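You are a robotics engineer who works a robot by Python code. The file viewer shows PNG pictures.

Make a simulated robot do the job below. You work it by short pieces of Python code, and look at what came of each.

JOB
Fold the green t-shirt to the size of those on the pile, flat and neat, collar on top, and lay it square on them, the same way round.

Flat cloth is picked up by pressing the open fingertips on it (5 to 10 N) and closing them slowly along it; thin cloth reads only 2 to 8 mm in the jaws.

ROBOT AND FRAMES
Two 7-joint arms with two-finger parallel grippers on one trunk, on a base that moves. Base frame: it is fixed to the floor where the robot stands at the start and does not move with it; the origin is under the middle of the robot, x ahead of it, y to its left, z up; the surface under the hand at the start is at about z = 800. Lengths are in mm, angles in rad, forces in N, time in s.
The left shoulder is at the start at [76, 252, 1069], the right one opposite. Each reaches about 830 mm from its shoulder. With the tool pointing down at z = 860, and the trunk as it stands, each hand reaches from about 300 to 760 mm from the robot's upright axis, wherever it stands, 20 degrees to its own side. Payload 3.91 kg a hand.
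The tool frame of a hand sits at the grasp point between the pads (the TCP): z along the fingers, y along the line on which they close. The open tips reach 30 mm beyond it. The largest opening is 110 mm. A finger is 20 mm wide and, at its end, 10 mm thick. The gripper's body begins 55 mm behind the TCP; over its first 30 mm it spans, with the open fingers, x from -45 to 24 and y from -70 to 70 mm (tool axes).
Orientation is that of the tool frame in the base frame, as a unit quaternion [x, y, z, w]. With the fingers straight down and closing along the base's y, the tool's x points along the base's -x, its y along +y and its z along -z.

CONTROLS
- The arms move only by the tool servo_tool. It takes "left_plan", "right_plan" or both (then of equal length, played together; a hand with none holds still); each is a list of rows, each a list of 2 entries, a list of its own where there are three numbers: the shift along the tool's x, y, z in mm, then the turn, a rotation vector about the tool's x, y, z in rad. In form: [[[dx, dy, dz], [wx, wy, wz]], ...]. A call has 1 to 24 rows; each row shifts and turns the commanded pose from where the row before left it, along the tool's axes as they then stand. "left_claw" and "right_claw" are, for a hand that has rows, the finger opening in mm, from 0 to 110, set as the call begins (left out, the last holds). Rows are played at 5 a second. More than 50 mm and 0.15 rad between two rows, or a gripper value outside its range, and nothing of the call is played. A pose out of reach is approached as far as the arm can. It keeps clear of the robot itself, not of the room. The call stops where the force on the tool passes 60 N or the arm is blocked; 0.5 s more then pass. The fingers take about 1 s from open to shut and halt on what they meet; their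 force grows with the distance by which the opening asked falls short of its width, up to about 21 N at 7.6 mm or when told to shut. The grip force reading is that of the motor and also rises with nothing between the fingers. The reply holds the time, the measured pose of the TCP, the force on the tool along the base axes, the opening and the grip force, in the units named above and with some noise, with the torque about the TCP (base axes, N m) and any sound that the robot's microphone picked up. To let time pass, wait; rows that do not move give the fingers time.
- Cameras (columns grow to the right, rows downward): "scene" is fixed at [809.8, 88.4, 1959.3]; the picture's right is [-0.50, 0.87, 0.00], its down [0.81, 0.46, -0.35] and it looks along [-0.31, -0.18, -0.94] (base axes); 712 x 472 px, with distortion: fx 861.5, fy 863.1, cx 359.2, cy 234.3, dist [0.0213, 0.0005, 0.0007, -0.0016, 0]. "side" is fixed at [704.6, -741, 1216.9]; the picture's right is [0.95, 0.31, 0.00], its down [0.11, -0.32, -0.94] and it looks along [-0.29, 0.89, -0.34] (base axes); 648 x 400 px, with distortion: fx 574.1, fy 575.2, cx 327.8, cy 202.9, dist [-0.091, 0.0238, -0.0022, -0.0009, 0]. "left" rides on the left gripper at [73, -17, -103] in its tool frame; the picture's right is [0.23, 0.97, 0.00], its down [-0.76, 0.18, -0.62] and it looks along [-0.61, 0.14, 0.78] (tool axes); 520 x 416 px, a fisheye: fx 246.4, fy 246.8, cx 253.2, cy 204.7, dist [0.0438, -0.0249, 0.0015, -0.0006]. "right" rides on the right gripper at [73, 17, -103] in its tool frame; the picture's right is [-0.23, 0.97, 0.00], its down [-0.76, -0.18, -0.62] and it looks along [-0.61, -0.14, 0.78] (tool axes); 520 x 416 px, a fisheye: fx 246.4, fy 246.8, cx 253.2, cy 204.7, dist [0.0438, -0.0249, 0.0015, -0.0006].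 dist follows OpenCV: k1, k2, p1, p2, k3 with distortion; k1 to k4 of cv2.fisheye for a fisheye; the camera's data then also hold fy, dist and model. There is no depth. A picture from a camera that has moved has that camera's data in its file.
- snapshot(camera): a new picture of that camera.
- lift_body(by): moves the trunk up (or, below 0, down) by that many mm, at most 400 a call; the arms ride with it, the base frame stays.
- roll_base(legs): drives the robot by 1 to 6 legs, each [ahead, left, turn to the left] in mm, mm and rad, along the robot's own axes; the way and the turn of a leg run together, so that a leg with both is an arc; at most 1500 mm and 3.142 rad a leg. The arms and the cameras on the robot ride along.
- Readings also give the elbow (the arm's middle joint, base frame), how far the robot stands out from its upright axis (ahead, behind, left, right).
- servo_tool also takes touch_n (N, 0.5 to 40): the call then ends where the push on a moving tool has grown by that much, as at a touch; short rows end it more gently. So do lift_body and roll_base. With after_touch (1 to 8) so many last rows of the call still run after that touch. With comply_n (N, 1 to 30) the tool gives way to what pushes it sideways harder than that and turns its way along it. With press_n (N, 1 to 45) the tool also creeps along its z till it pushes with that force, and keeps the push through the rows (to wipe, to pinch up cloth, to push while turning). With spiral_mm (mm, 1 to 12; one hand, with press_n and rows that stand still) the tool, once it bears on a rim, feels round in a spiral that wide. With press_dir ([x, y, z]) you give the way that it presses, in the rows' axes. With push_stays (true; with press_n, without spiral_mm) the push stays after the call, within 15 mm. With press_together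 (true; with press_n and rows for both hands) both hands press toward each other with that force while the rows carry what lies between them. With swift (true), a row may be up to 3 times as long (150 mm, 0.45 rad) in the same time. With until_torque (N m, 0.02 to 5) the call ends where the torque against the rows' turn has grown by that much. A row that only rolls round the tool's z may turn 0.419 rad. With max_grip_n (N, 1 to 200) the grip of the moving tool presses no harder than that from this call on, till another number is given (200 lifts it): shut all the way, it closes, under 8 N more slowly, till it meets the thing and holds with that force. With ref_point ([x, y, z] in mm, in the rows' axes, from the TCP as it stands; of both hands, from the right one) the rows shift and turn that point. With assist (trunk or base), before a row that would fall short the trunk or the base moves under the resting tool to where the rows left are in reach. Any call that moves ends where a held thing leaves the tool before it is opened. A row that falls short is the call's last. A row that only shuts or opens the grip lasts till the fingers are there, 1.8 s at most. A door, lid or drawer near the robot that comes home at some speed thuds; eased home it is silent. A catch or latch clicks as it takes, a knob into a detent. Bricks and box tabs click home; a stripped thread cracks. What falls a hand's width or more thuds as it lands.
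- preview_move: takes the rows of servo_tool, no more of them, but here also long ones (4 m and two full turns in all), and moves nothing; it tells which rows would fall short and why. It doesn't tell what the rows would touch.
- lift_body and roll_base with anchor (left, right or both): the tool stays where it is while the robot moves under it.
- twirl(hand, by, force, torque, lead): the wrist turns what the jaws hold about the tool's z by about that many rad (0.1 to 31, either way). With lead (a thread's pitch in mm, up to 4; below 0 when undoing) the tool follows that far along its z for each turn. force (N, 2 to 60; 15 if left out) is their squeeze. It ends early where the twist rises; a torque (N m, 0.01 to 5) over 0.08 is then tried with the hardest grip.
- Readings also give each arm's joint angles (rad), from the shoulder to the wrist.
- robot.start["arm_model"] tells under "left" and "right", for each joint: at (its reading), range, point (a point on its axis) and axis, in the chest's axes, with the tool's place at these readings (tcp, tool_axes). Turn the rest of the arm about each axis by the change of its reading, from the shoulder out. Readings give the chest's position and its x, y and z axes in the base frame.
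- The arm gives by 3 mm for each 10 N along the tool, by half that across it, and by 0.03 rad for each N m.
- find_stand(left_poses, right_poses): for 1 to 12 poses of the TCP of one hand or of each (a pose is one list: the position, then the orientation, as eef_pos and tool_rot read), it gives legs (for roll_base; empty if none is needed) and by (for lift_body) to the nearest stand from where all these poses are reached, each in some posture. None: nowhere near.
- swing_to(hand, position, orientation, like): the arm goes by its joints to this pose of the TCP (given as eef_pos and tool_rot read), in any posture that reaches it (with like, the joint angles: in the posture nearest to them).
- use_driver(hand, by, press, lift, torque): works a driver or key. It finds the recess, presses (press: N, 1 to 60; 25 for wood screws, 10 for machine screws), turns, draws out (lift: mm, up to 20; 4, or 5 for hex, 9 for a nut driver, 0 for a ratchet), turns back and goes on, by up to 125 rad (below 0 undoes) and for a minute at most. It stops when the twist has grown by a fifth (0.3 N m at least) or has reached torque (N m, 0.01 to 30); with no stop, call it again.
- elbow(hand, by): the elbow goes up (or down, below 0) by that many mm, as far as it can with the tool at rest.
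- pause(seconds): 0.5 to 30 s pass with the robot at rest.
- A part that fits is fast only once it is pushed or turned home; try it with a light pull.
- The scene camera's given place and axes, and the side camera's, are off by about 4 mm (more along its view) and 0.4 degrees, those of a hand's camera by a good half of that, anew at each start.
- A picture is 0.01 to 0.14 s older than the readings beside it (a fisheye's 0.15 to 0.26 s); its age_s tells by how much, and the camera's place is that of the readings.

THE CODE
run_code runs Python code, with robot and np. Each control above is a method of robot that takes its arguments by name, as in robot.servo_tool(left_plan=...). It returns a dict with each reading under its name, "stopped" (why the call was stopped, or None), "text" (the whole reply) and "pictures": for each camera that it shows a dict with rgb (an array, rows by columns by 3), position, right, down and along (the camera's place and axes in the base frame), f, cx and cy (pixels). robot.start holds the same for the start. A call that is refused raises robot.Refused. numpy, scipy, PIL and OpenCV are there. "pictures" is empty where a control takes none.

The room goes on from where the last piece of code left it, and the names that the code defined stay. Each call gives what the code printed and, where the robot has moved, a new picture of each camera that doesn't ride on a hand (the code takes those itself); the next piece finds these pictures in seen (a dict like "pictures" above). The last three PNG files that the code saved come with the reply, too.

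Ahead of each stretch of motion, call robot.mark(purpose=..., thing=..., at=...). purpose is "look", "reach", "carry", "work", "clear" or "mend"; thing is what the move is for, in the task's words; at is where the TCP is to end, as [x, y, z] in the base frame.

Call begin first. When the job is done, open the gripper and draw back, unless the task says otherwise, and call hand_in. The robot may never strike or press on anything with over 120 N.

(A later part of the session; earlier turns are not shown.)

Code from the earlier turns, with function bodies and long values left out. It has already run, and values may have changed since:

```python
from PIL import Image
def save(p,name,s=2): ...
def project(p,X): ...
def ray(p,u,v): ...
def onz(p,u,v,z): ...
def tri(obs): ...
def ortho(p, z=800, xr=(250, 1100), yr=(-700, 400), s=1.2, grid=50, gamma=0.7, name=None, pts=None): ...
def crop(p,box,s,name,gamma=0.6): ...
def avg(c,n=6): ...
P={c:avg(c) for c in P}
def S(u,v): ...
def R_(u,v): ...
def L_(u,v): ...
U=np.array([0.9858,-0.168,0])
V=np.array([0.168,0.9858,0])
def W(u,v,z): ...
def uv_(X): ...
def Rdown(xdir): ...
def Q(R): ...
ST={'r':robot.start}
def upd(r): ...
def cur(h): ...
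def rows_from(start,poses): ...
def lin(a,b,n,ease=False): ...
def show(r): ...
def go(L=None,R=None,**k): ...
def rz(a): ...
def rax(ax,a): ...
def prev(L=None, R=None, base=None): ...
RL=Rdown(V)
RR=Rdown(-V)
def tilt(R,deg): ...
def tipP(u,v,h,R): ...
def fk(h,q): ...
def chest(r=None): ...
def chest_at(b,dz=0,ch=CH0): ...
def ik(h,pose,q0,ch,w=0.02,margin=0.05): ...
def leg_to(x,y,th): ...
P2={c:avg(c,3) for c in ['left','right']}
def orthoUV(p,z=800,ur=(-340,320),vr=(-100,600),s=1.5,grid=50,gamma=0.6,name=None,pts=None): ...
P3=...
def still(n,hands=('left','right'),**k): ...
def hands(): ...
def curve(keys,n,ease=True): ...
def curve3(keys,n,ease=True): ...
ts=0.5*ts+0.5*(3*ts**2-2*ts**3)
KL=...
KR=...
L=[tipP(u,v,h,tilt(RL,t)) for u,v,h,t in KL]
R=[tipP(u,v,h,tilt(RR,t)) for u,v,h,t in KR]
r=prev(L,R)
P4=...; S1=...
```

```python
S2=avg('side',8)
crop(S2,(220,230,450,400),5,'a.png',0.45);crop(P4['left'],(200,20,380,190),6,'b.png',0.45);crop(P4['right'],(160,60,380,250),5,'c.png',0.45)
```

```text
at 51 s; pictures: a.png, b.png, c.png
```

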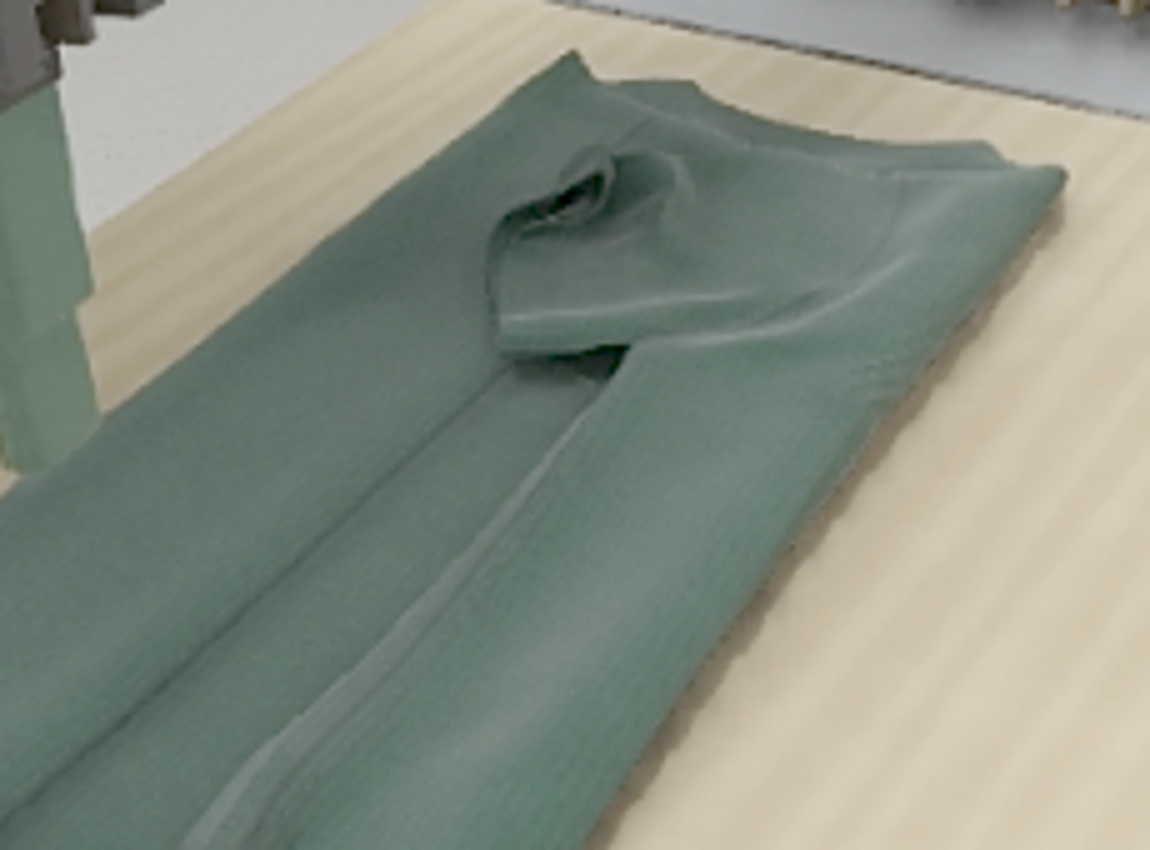

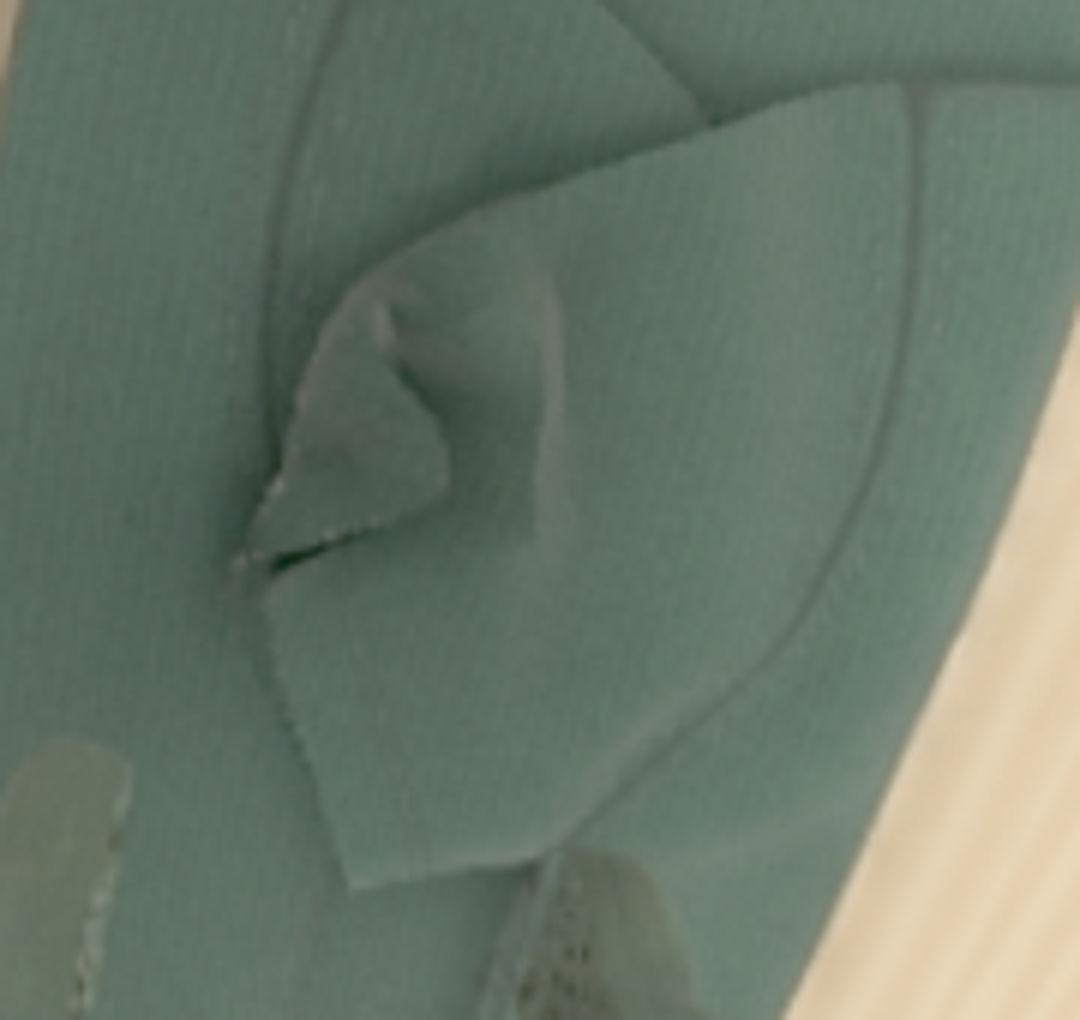

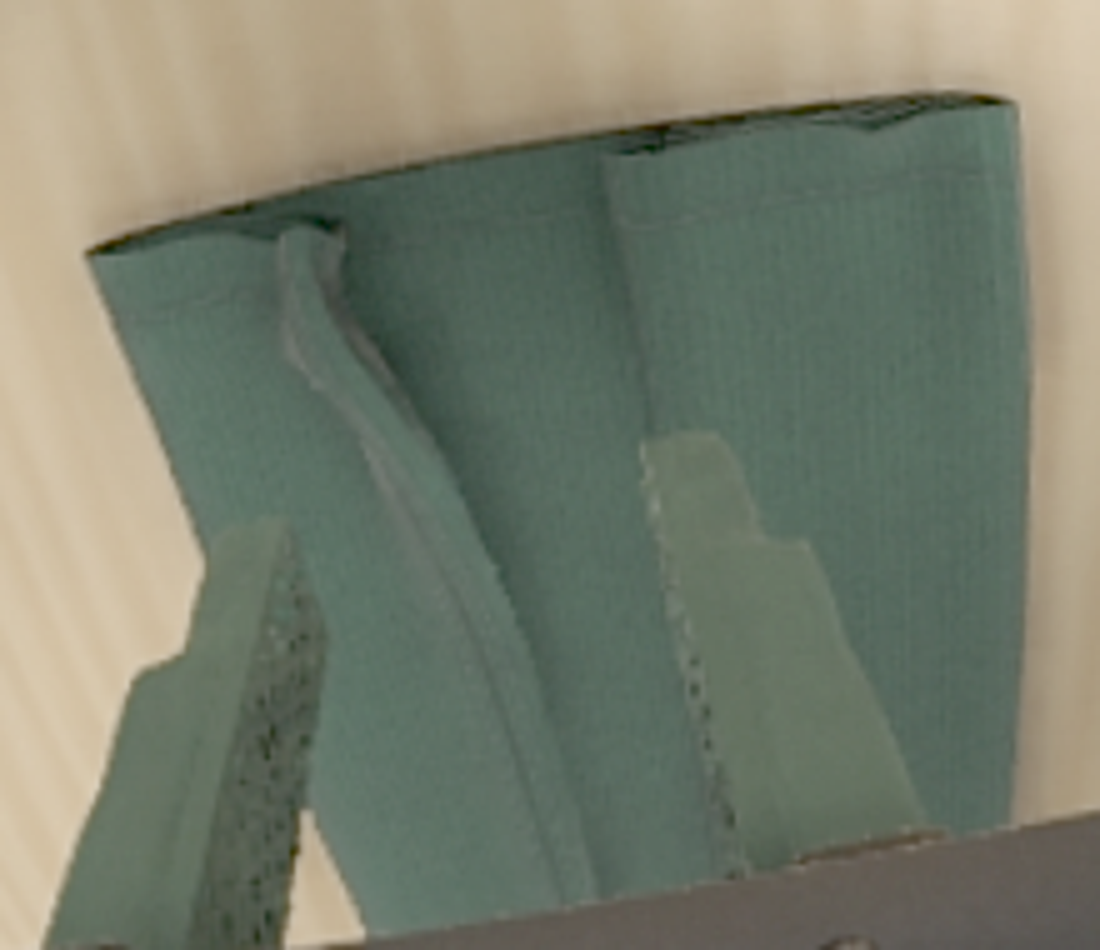

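```python
def SO(u,v,z=806): 
    q=project(S1,W(u,v,z));return (S1,q[0],q[1])
def SD(x,y): return (S2,220+x/5-.5,230+y/5-.5)
def LC(x,y): return (P4['left'],200+x/6-.5,20+y/6-.5)
def RC(x,y): return (P4['right'],160+x/5-.5,60+y/5-.5)
for nm,o in [('cuff corner',[SO(-153,266),SD(500,335),LC(352,888)]),('tip',[SO(-160,346),SD(612,165),LC(448,470)]),('hinge',[SO(-187,327),SD(505,215),LC(238,565)]),('armpit',[SO(-116,278),SD(630,345),LC(555,855)]),('collar',[SO(-80,486),SD(992,143)]),('sh',[SO(-47,460),SD(1066,172)]),('nearsh',[SO(-229,457),SD(577,50)]),('seam',[SO(-92,437),LC(915,85)]),
   ('hem curl',[SO(-93,-6),RC(290,228)]),('hem far',[SO(-35,-2),RC(88,255)]),('hem near',[SO(-232,-4),RC(1015,100)]),('flapA',[SO(-150,0),RC(607,155)])]:
    X,e=tri(o);print(nm,uv_(X),e)
```

```text
cuff corner [-153.   272.9  817.6] [array([4. , 0.4]), array([1.1, 2.2]), array([0.3, 4.4])]
tip [-158.7  356.   833.5] [array([ 6.8, -0.3]), array([1.5, 2.4]), array([2., 8.])]
hinge [-186.   333.7  821.4] [array([4.3, 0.2]), array([0.2, 1.5]), array([2. , 4.8])]
armpit [-116.5  285.2  817.8] [array([4.4, 0.5]), array([2.2, 2.1]), array([-0.8,  5. ])]
collar [-81.6 485.6 807.1] [array([ 0.6, -1.3]), array([1. , 0.3])]
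sh [-47.5 459.7 815. ] [array([ 0.7, -1.5]), array([1.2, 0.4])]
nearsh [-224.2  457.   823.4] [array([ 0.2, -0.7]), array([0.5, 0.2])]
seam [-93.2 441.3 805.6] [array([3.1, 1.5]), array([-0.5,  4.1])]
hem curl [-92.4   4.6 823.8] [array([ 3.1, -0.4]), array([-4.2, -1.8])]
hem far [-38.5   2.7 806.4] [array([4.1, 0.1]), array([-4.6, -2.3])]
hem near [-230.4    2.8  822. ] [array([ 1.7, -1.8]), array([-4. , -0.4])]
flapA [-152.9    5.   812.5] [array([ 3.3, -1.3]), array([-5.2, -1.7])]
at 51 s; pictures: none, as the robot has not moved
```

```python
def lead(u,v,h,R0,t=10):
    a=np.radians(t);return tipP(u+32*np.cos(a),v,h+32*np.sin(a),tilt(R0,t))
L=lin(cur('left'),lead(-128,352,45,RL),6,True)+[lead(u,352,h,RL) for u,h in [(-130,29),(-138,19),(-150,17),(-162,16.5),(-174,16),(-186,15.5),(-197,15.5),(-207,16),(-214,18),(-219,28),(-222,50),(-220,80),(-212,110)]]
R=lin(cur('right'),lead(-62,30,42,RR),6,True)+[lead(u,v,h,RR) for u,v,h in [(-64,30,26),(-70,30,15),(-80,30,12),(-90,31,10),(-100,32,8.5),(-109,33,7),(-117,34,6.5),(-124,35,6.5),(-129,36,8),(-133,36,20),(-138,35,45),(-148,33,78),(-160,30,110)]]
r=prev(L,R)
if 'short' not in r['text']:
    robot.mark(purpose='work',thing='green t-shirt',at=L[14][0].round().tolist())
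    go(L,R);P4=hands();S1=avg('scene')
    orthoUV(S1,z=806,ur=(-320,100),vr=(-60,560),s=2,name='o1.png',gamma=0.5);
```

```text
every row is in reach
t 54.9 stopped None
  left [451.7  18.5 944.4] uv [-186.   351.8  944.4] F [0.3, -0.2, 0.0] gap 44.1 g 0.1 q [ 1.77  0.62 -1.52  2.33  1.24 -1.65  0.11] el [477.9, 326.9, 1117.0]
  right [ 448.6 -308.1  943.8] uv [-134.2   29.3  943.8] F [0.1, 0.3, -0.3] gap 43.5 g 0.0 q [ 1.97  0.92 -1.71  2.26  1.3  -1.42 -0.2 ] el [271.1, -571.9, 1168.0]
  base [75.7, -35.0, -0.169] chest [112.4, -39.9, 1180.5]
at 55 s; pictures: scene, side, l.png, r.png, o1.png
```

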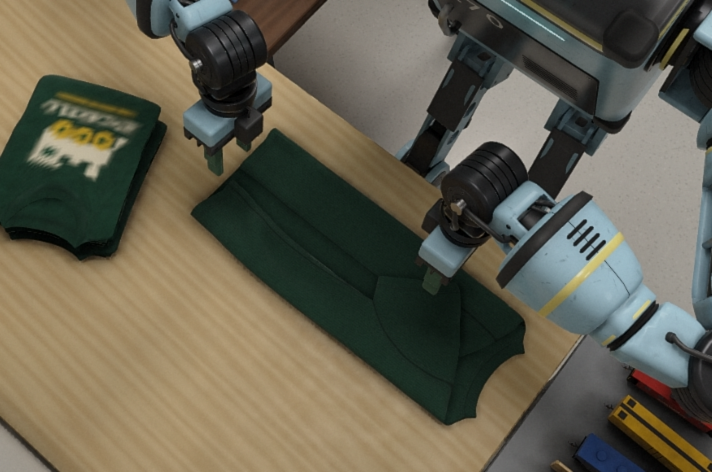

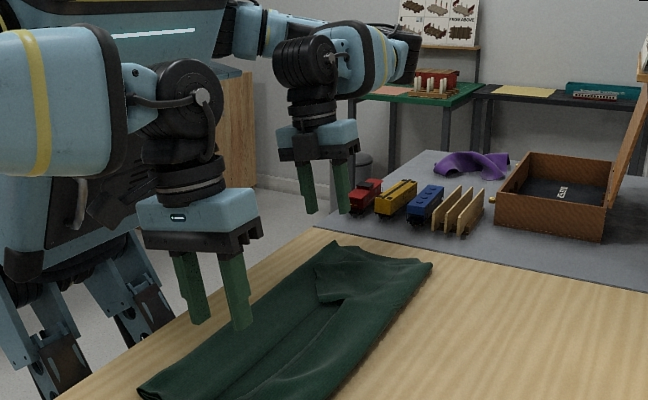

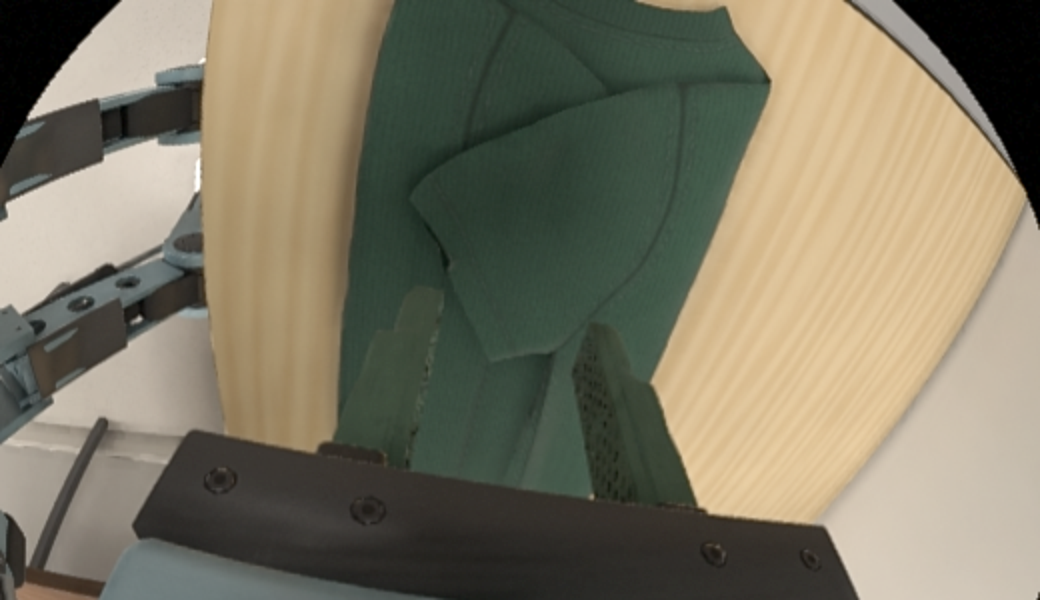

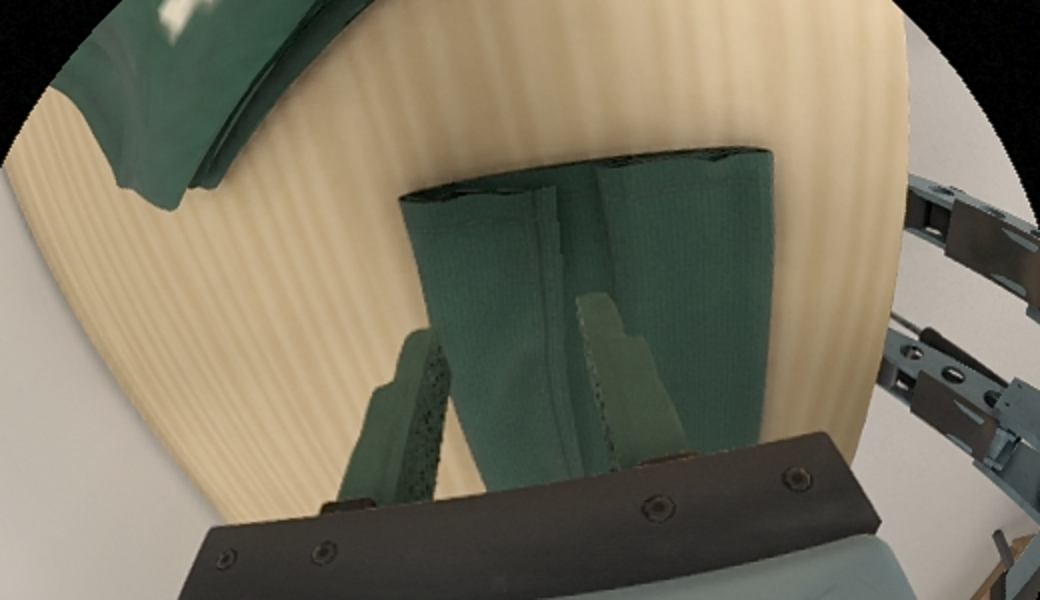

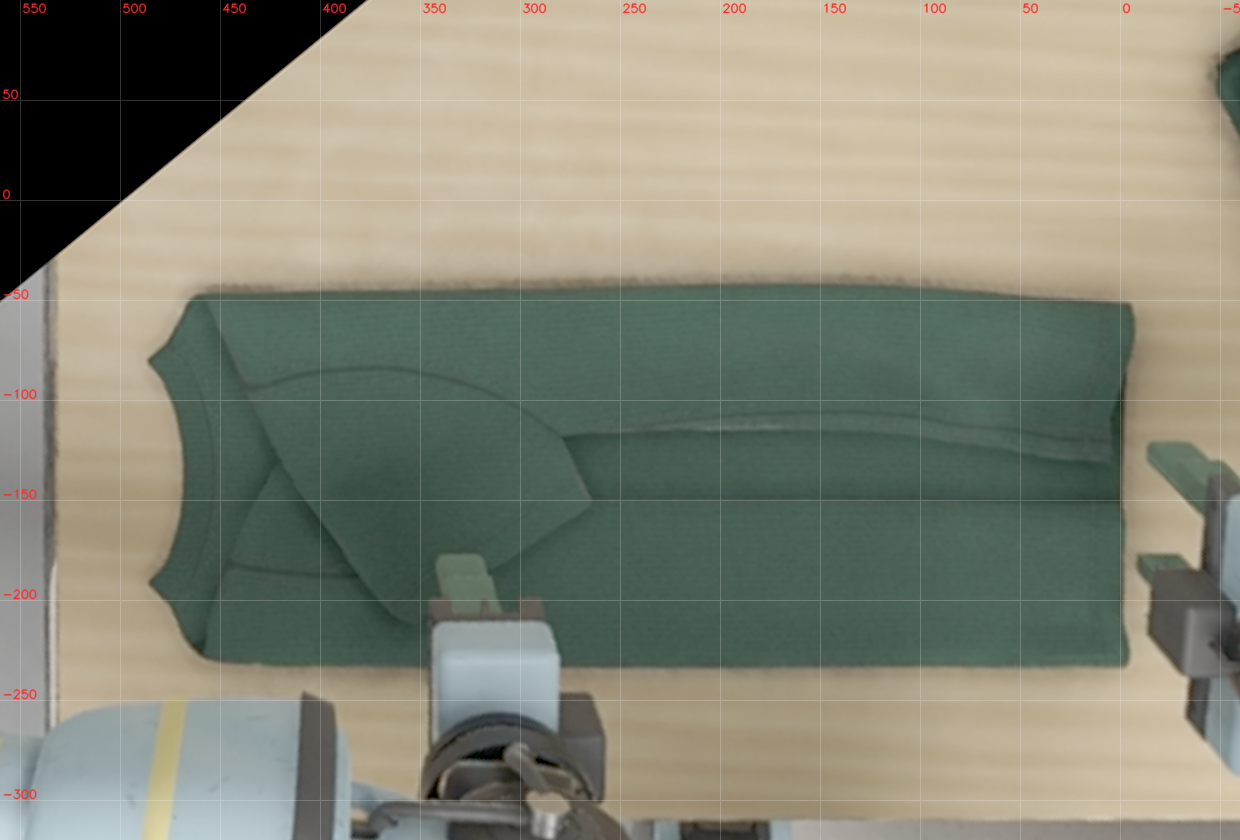

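```python
b0=ST['r']['robot x, y, heading'];cp,cR=chest();A=rz(-b0[2]);CH1=(A@(cp-[b0[0],b0[1],0]),A@cR)
TH0=np.arctan2(U[1],U[0])
def stand(u,v,deg): p=W(u,v,0);return (p[0],p[1],TH0+np.radians(deg))
RU=Rdown(-U)
def ori(side,fwd,yaw=0):
    # side>0: fingers point to +U ; fwd>0: fingers point to +V ; then yaw about z
    return rz(np.radians(yaw))@rax(U,np.radians(fwd))@rax(V,-np.radians(side))@RU
print(ori(10,20)[:,2]@U,ori(10,20)[:,2]@V)
def segd(a,b,c,d):
    t=np.linspace(0,1,15)[:,None];return np.min(np.linalg.norm((a+(b-a)*t)[:,None]-(c+(d-c)*t)[None],axis=2))
QS=[np.array(x) for x in ([2.1,0.3,-1.5,1.2,1.6,-1.5,0.8],[1.7,0.3,-1.0,1.5,1.9,-1.8,0.8],[2.5,0.3,-2.0,1.5,1.4,-1.2,0.8])]
def test(b,Lp,Rp,lab='',q0=None):
    ch=chest_at(b,0,CH1);ql,qr=q0 or (QS[0],QS[0])
    for l,r_ in zip(Lp,Rp):
        ql,e1,f1,el=ik('left',l,ql,ch);qr,e2,f2,er=ik('right',r_,qr,ch)
        wl=l[0]-190*l[1][:,2];wr=r_[0]-190*r_[1][:,2]
        print(lab,'L',ql.round(2),round(e1),'R',qr.round(2),round(e2),'fore',round(segd(el,wl,er,wr)))
for hd,vb in [(-25,290),(-35,340)]:
    print(hd,vb)
    test(stand(-540,vb,hd),[tipP(-68,v,h,ori(-8,f)) for v,h,f in [(20,4,0),(150,130,0)]],[tipP(-215,v,h,ori(10,f)) for v,h,f in [(20,4,0),(150,130,0)]],'A')
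    test(stand(-540,vb+190,hd),[tipP(-68,v,h,ori(-8,f)) for v,h,f in [(340,130,0),(440,25,-20),(480,25,-10),(255,4,0)]],[tipP(-215,v,h,ori(10,f)) for v,h,f in [(340,130,0),(440,25,-20),(480,25,-10),(255,4,0)]],'B')
```

```text
0.17365260735525267 0.33683241528356267
-25 290
A L [ 1.72 -0.09 -1.65  0.85  1.55 -1.39  1.37] 0 R [ 1.71  0.63 -1.78  2.09  1.04 -1.29  1.13] 0 fore 208
A L [ 1.91  0.41 -1.56  1.59  1.66 -1.55  1.62] 0 R [ 1.9   0.26 -1.59  2.14  1.32 -1.55  1.45] 0 fore 216
B L [ 1.96  0.4  -1.62  1.59  1.69 -1.51  1.61] 0 R [ 1.95  0.26 -1.63  2.14  1.34 -1.5   1.46] 0 fore 216
B L [ 1.7   0.89 -1.67  1.94  1.47 -1.01  1.43] 0 R [ 1.81 -0.3  -1.9   1.7   1.22 -1.67  1.61] 0 fore 214
B L [ 1.75  0.9  -1.71  1.96  1.48 -1.17  1.47] 0 R [ 1.77 -0.3  -1.85  1.7   1.18 -1.57  1.62] 0 fore 214
B L [ 1.75  0.09 -1.69  1.12  1.56 -1.36  1.47] 0 R [ 1.84  0.47 -1.93  2.09  1.07 -1.23  1.31] 0 fore 213
-35 340
A L [ 1.73  0.03 -1.63  0.87  1.56 -1.38  1.44] 0 R [ 1.75  0.52 -1.78  1.9   1.14 -1.22  0.87] 0 fore 212
A L [ 1.91  0.52 -1.56  1.63  1.66 -1.53  1.72] 0 R [ 1.94  0.23 -1.62  2.04  1.35 -1.47  1.21] 0 fore 216
B L [ 1.96  0.52 -1.62  1.63  1.69 -1.49  1.71] 0 R [ 1.96  0.23 -1.64  2.03  1.36 -1.45  1.21] 0 fore 216
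B L [ 1.7   1.   -1.69  2.01  1.41 -0.97  1.58] 0 R [ 1.83 -0.31 -1.92  1.71  1.17 -1.62  1.45] 0 fore 216
B L [ 1.75  1.01 -1.72  2.03  1.44 -1.14  1.61] 0 R [ 1.78 -0.3  -1.86  1.71  1.16 -1.53  1.46] 0 fore 216
B L [ 1.75  0.2  -1.68  1.15  1.57 -1.34  1.55] 0 R [ 1.83  0.4  -1.89  1.93  1.15 -1.18  1.04] 0 fore 215
at 55 s; pictures: none, as the robot has not moved
```

```python
sa=stand(-540,315,-30)
def pre(u,v,h): pass
def ride(h,b):
    b0=ST['r']['robot x, y, heading'];p,R_=cur(h);A=rz(b[2]-b0[2]);return (A@(p-[b0[0],b0[1],0])+[b[0],b[1],0],A@R_)
print(uv_(ride('left',sa)[0]),uv_(ride('right',sa)[0]))
for sl,sr in [(0,0),(-5,6),(-8,10)]:
    LL=[tipP(-68,v,h,ori(sl,f)) for v,h,f in [(20,60,0),(20,4,0),(130,120,0),(220,25,-20),(260,25,-10),(35,4,0)]]
    RRr=[tipP(-215,v,h,ori(sr,f)) for v,h,f in [(20,60,0),(20,4,0),(130,120,0),(220,25,-20),(260,25,-10),(35,4,0)]]
    print(sl,sr);prev(LL,RRr,base=sa)
print(tri([(P2['right'],21.5,69),(P2['right'],21.6,69)])[1] if False else '')
for z in (700,750,780):
    print(z,[uv_(onz(P['scene'],u,v,z)) for u,v in [(267,55),(325,0),(222,24)]],[uv_(onz(P2['right'],u,v,z)) for u,v in [(22,68),(60,35),(120,2)]])
crop(P4['left'],(0,0,260,416),2,'a.png');crop(P4['right'],(260,0,520,416),2,'b.png');crop(P3['right'],(400,200,520,416),4,'c.png')
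```

```text
[-168.8  234.6  944.4] [-285.1  -70.6  943.8]
0 0
every row is in reach
-5 6
every row is in reach
-8 10
every row is in reach

700 [array([-364.1, -148.2,  700. ]), array([-511.1, -143.7,  700. ]), array([-361.1, -248.5,  700. ])] [array([-357.3, -723.8,  700. ]), array([-360.6, -530.3,  700. ]), array([-347.9, -327. ,  700. ])]
750 [array([-343.5, -123.2,  750. ]), array([-484.7, -118.9,  750. ]), array([-340.6, -219.6,  750. ])] [array([-340.5, -668.9,  750. ]), array([-343.5, -491.1,  750. ]), array([-331.9, -304.4,  750. ])]
780 [array([-331.1, -108.2,  780. ]), array([-468.8, -104.1,  780. ]), array([-328.3, -202.2,  780. ])] [array([-330.5, -635.9,  780. ]), array([-333.3, -467.6,  780. ]), array([-322.3, -290.9,  780. ])]
at 55 s; pictures: scene, side, a.png, b.png, c.png
```

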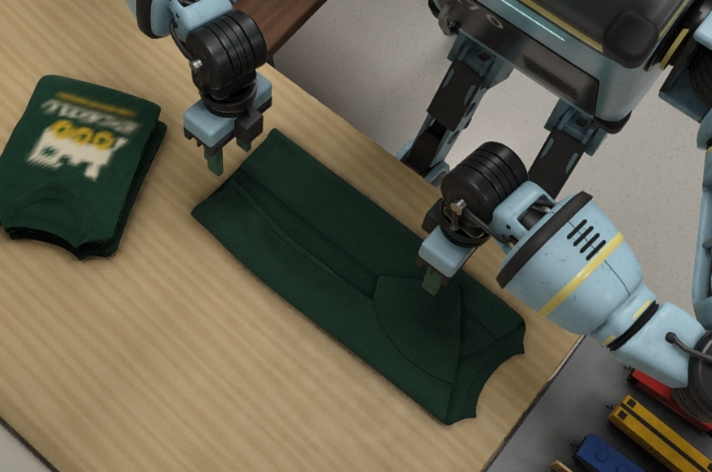

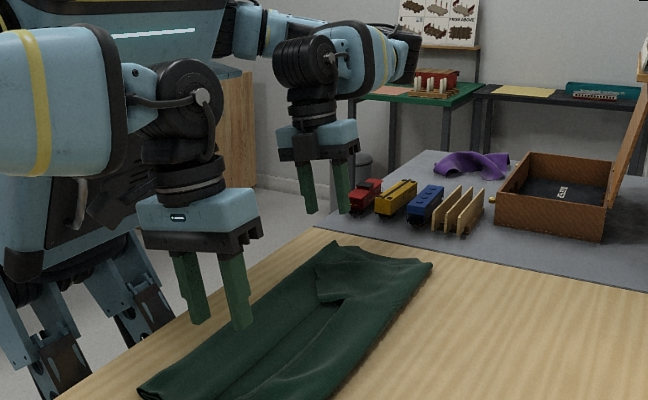

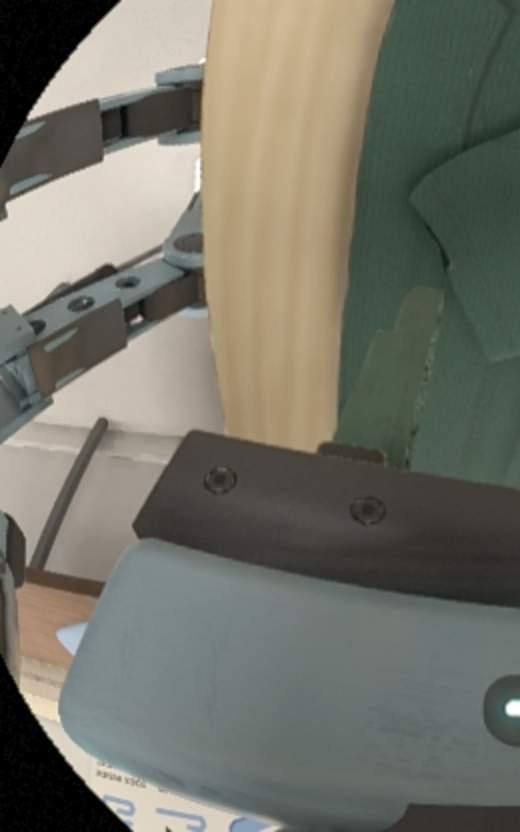

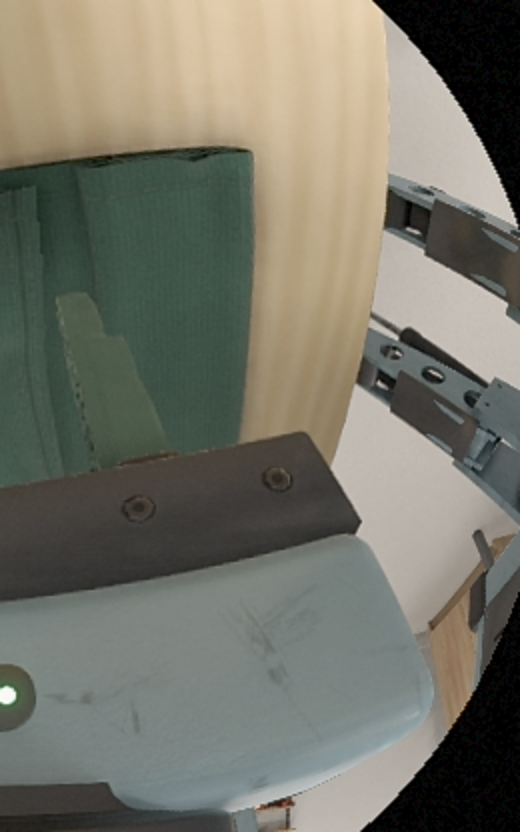

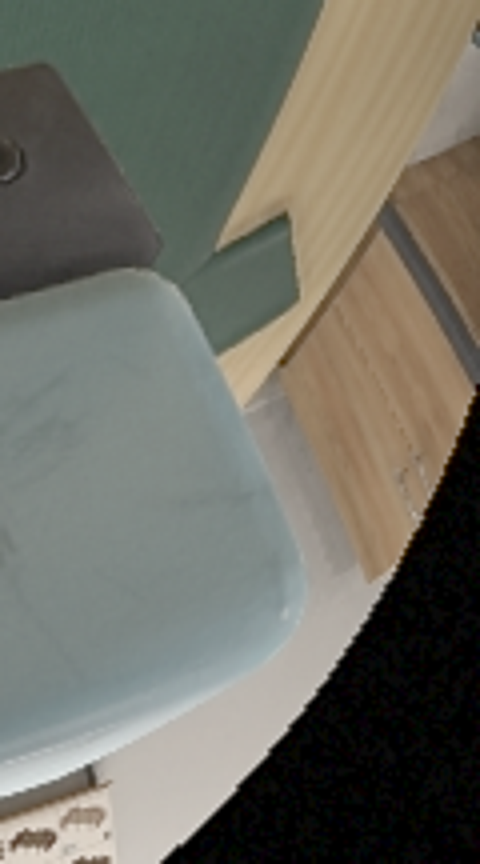

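```python
robot.mark(purpose='reach',thing='green t-shirt',at=W(-68,20,834).round().tolist())
r=upd(robot.roll_base(legs=[leg_to(*sa)]));show(r)
OL=ori(-5,0);OR=ori(6,0)
L=lin(cur('left'),tipP(-68,20,60,OL),15,True)
R=lin(cur('right'),tipP(-215,20,60,OR),15,True)
# left first swings out to its own line, so the two hands never crowd
L=[(p+U*35*np.sin(np.pi*(i+1)/15),R_) for i,(p,R_) in enumerate(L)]
R=[(p-U*15*np.sin(np.pi*(i+1)/15),R_) for i,(p,R_) in enumerate(R)]
r=prev(L,R)
if 'short' not in r['text']:
    go(L,R,left_claw=34,right_claw=34);P4=hands()
    a=[orthoUV(P4[h],z=806,ur=(-280,0),vr=(-60,160),s=3,pts=[(-68,20),(-215,20)]) for h in ('left','right')]
    Image.fromarray(np.hstack(a)).save('o.png')
```

```text
t 56.8 stopped None
  left [448.  -97.6 944.4] uv [-170.2  236.7  944.4] F [0.1, -0.4, -0.2] gap 44.1 g 0.1 q [ 1.77  0.62 -1.52  2.33  1.24 -1.65  0.11] el [625.2, 156.0, 1117.0]
  right [ 282.7 -379.4  944.3] uv [-285.8  -68.9  944.3] F [0.1, 0.2, -0.2] gap 43.5 g 0.1 q [ 1.97  0.92 -1.71  2.26  1.3  -1.42 -0.2 ] el [-3.0, -519.9, 1167.9]
  base [99.2, 43.3, -0.681] chest [124.3, 20.5, 1180.4]
every row is in reach
Traceback (most recent call last):
  File "code27", line 12, in <module>
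    go(L,R,left_claw=34,right_claw=34);P4=hands()
    ~~^^^^^^^^^^^^^^^^^^^^^^^^^^^^^^^^
  File "code6", line 27, in go
    r=upd(robot.servo_tool(**a,**k));show(r);return r
          ~~~~~~~~~~~~~~~~^^^^^^^^^
Refused: row 5 steps farther than a row can; nothing moved
at 57 s; pictures: scene, side
```

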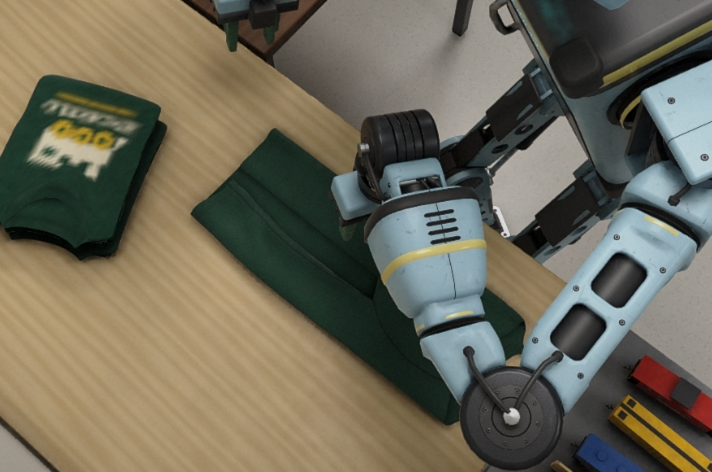

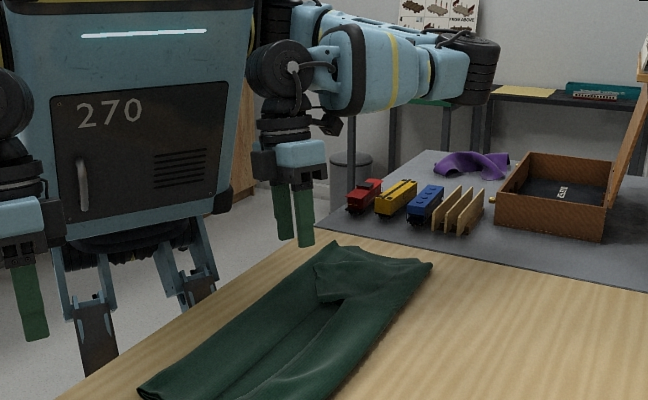

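```python
n=19
L=lin(cur('left'),tipP(-68,20,60,OL),n,True)
R=lin(cur('right'),tipP(-215,20,60,OR),n,True)
L=[(p+U*35*np.sin(np.pi*(i+1)/n),R_) for i,(p,R_) in enumerate(L)]
R=[(p-U*15*np.sin(np.pi*(i+1)/n),R_) for i,(p,R_) in enumerate(R)]
r=prev(L,R)
if 'short' not in r['text']:
    go(L,R,left_claw=34,right_claw=34);P4=hands()
    a=[orthoUV(P4[h],z=806,ur=(-280,0),vr=(-60,160),s=3,pts=[(-68,20),(-215,20)]) for h in ('left','right')]
    Image.fromarray(np.hstack(a)).save('o.png')
```

```text
every row is in reach
t 61.0 stopped None
  left [ 514.6 -328.7  889.8] uv [-65.7  20.  889.8] F [-0.6, 0.1, 0.1] gap 33.9 g 0.2 q [ 1.67 -0.01 -1.32  0.99  1.27 -1.62  1.48] el [525.9, -23.1, 1079.0]
  right [ 364.6 -302.8  890.2] uv [-217.9   20.4  890.2] F [0.0, 0.2, -0.3] gap 33.6 g 0.1 q [ 1.77  0.58 -1.63  2.01  1.26 -1.43  0.94] el [104.1, -490.0, 1109.9]
  base [99.2, 43.4, -0.681] chest [125.0, 20.3, 1179.9]
at 61 s; pictures: scene, side, l.png, r.png, o.png
```

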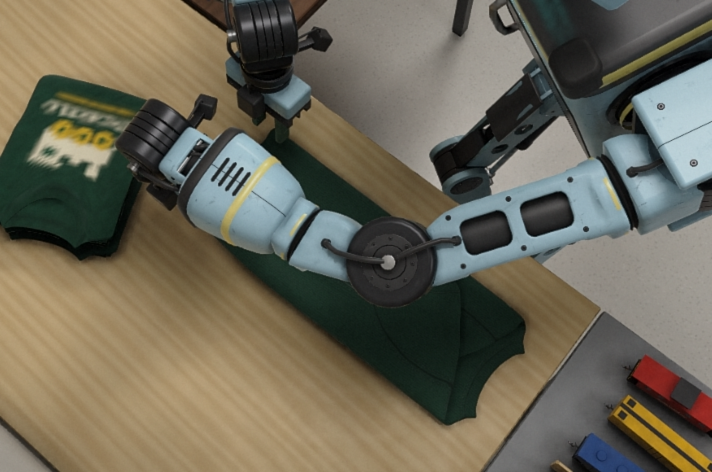

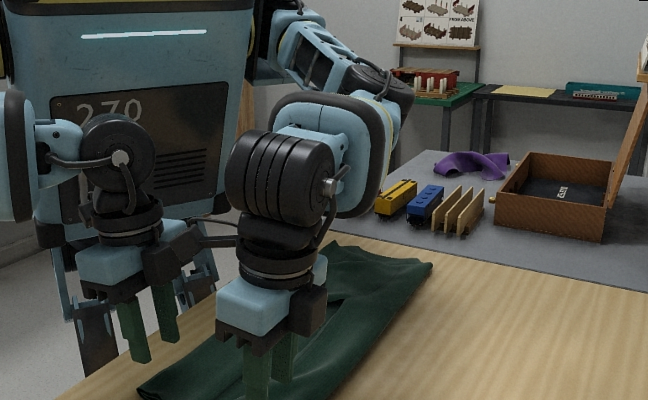

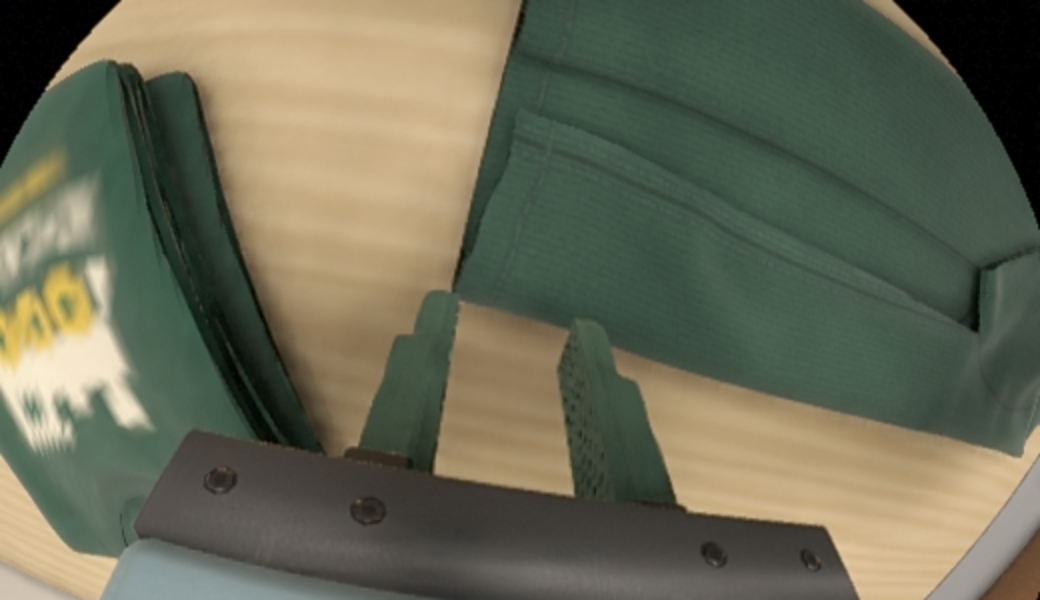

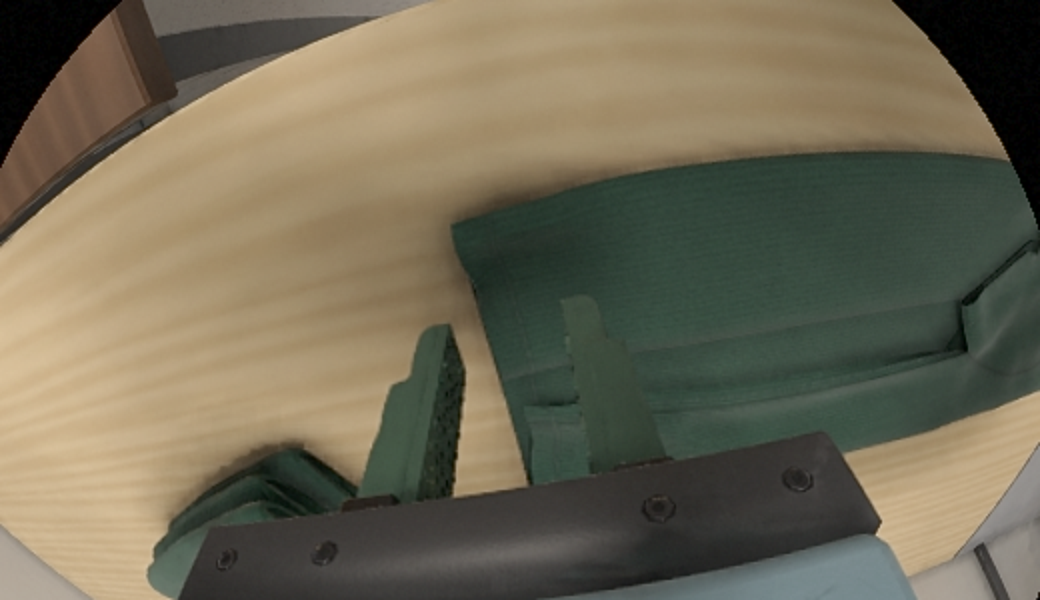

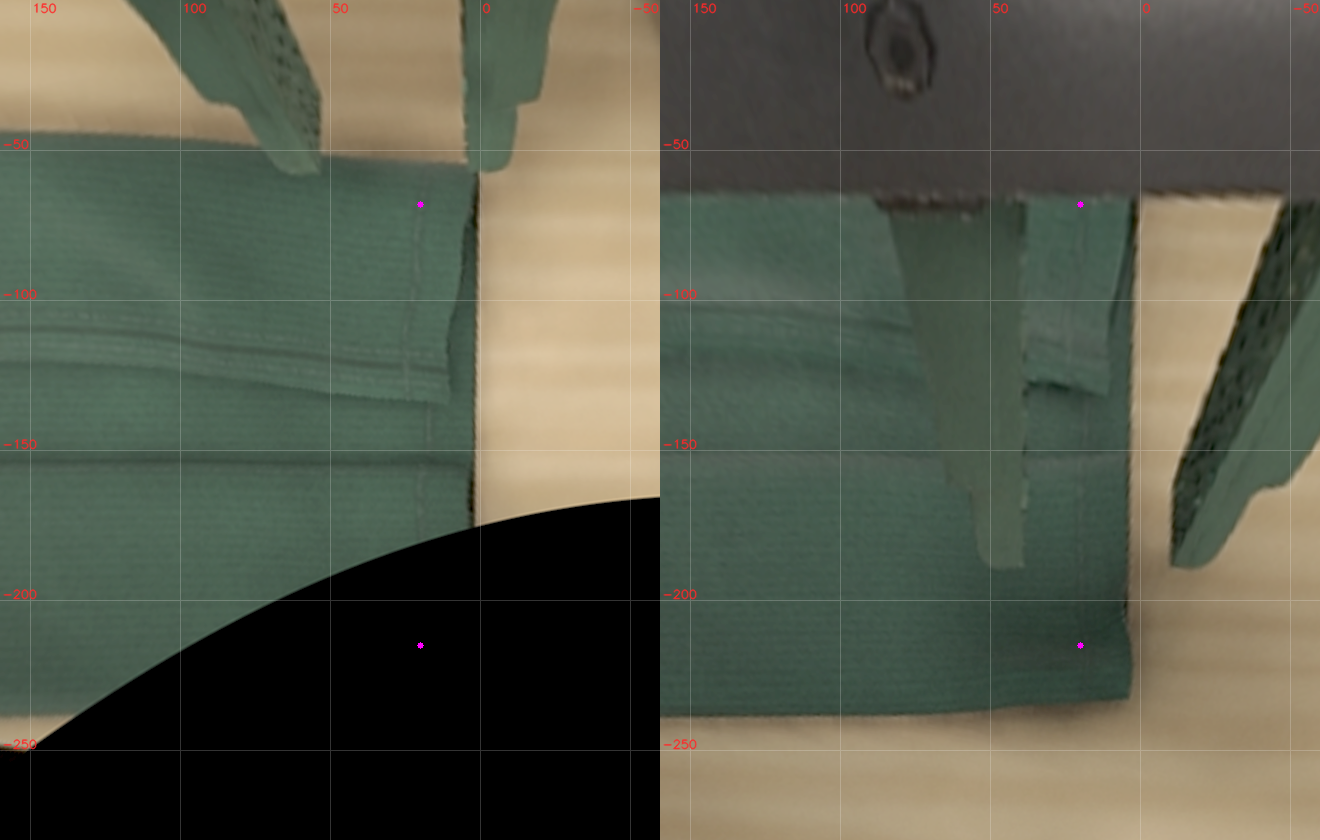

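```python
robot.mark(purpose='reach',thing='green t-shirt',at=W(-73,22,834).round().tolist())
go(lin(cur('left'),tipP(-73,22,13,OL),4,True),lin(cur('right'),tipP(-213,23,13,OR),4,True))
r=still(5,press_n=8)
robot.mark(purpose='work',thing='green t-shirt',at=W(-73,22,834).round().tolist())
r=still(6,press_n=8,left_claw=0,right_claw=0,max_grip_n=20);print(r['text'])
P4=hands();S1=avg('scene')
orthoUV(S1,z=806,ur=(-320,100),vr=(-60,560),s=2,name='o1.png',gamma=0.5);
```

```text
t 62.2 stopped None
  left [ 511.1 -325.6  843. ] uv [-69.7  22.5 843. ] F [-0.2, 0.0, 0.2] gap 33.9 g 0.1 q [ 1.6  -0.02 -1.35  0.96  1.22 -1.54  1.46] el [516.9, -20.0, 1057.0]
  right [ 366.7 -300.9  842.5] uv [-216.2   22.6  842.5] F [0.1, 0.0, -0.3] gap 33.6 g 0.0 q [ 1.69  0.55 -1.69  1.95  1.17 -1.36  0.93] el [107.2, -483.0, 1087.0]
  base [99.3, 43.4, -0.681] chest [124.9, 20.8, 1181.0]
t 63.5 stopped None
  left [ 509.6 -326.   834.3] uv [-71.1  21.9 834.3] F [0.2, 0.4, 7.2] gap 33.9 g 0.1 q [ 1.58 -0.03 -1.35  0.94  1.21 -1.52  1.44] el [512.9, -22.0, 1052.9]
  right [ 367.7 -300.2  834.8] uv [-215.3   23.5  834.8] F [-0.9, -1.0, 8.6] gap 33.6 g 0.1 q [ 1.68  0.54 -1.69  1.93  1.15 -1.35  0.93] el [108.0, -480.8, 1082.9]
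  base [99.2, 43.4, -0.681] chest [124.0, 21.6, 1181.3]
t 69.7 stopped None
  left [ 509.7 -325.8  834.2] uv [-71.   22.1 834.2] F [-0.1, 1.6, 7.7] gap 7.2 g 3.6 q [ 1.58 -0.03 -1.35  0.93  1.2  -1.53  1.44] el [512.9, -22.0, 1052.9]
  right [ 368.4 -299.3  835.2] uv [-214.8   24.5  835.2] F [-0.5, 0.9, 8.1] gap 8.4 g 8.1 q [ 1.68  0.54 -1.69  1.94  1.14 -1.35  0.93] el [108.0, -481.0, 1081.9]
  base [99.3, 43.4, -0.681] chest [124.2, 21.8, 1181.1]
clock: 69.7
left_eef_pos: [509.7, -325.8, 834.2]
left_tool_rot: [0.084, 0.996, 0.003, -0.04]
left_contact_force: [-0.1, 1.6, 7.7]
left_mean force: [-0.16, 1.65, 8.07]
left_moment: [0.05, -0.07, 0.02]
left_finger_gap: 7.2
left_grasp_force: 3.6
left_joint angles: [1.581, -0.03, -1.349, 0.934, 1.201, -1.527, 1.445]
left_elbow: [512.9, -22.0, 1052.9]
right_eef_pos: [368.4, -299.3, 835.2]
right_tool_rot: [0.083, 0.995, -0.006, 0.056]
right_contact_force: [-0.5, 0.9, 8.1]
right_mean force: [-0.44, 1.1, 8.41]
right_moment: [0.0, 0.05, 0.01]
right_finger_gap: 8.4
right_grasp_force: 8.1
right_joint angles: [1.677, 0.543, -1.691, 1.936, 1.141, -1.347, 0.932]
right_elbow: [108.0, -481.0, 1081.9]
left joints allow a turn about the tool's z of: [4.363, -1.571]
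right joints allow a turn about the tool's z of: [2.618, -4.014]
trunk travel left (down, up): [-433.0, 81.0]
robot x, y, heading: [99.3, 43.4, -0.681]
stands out: [620.0, 280.0, 310.0, 460.0]
chest position: [124.2, 21.8, 1181.1]
chest axes: [[0.7124, -0.5833, -0.3902], [0.6335, 0.7738, -0.0002], [0.302, -0.247, 0.9207]]
at 70 s; pictures: scene, side, l.png, r.png, o1.png
```

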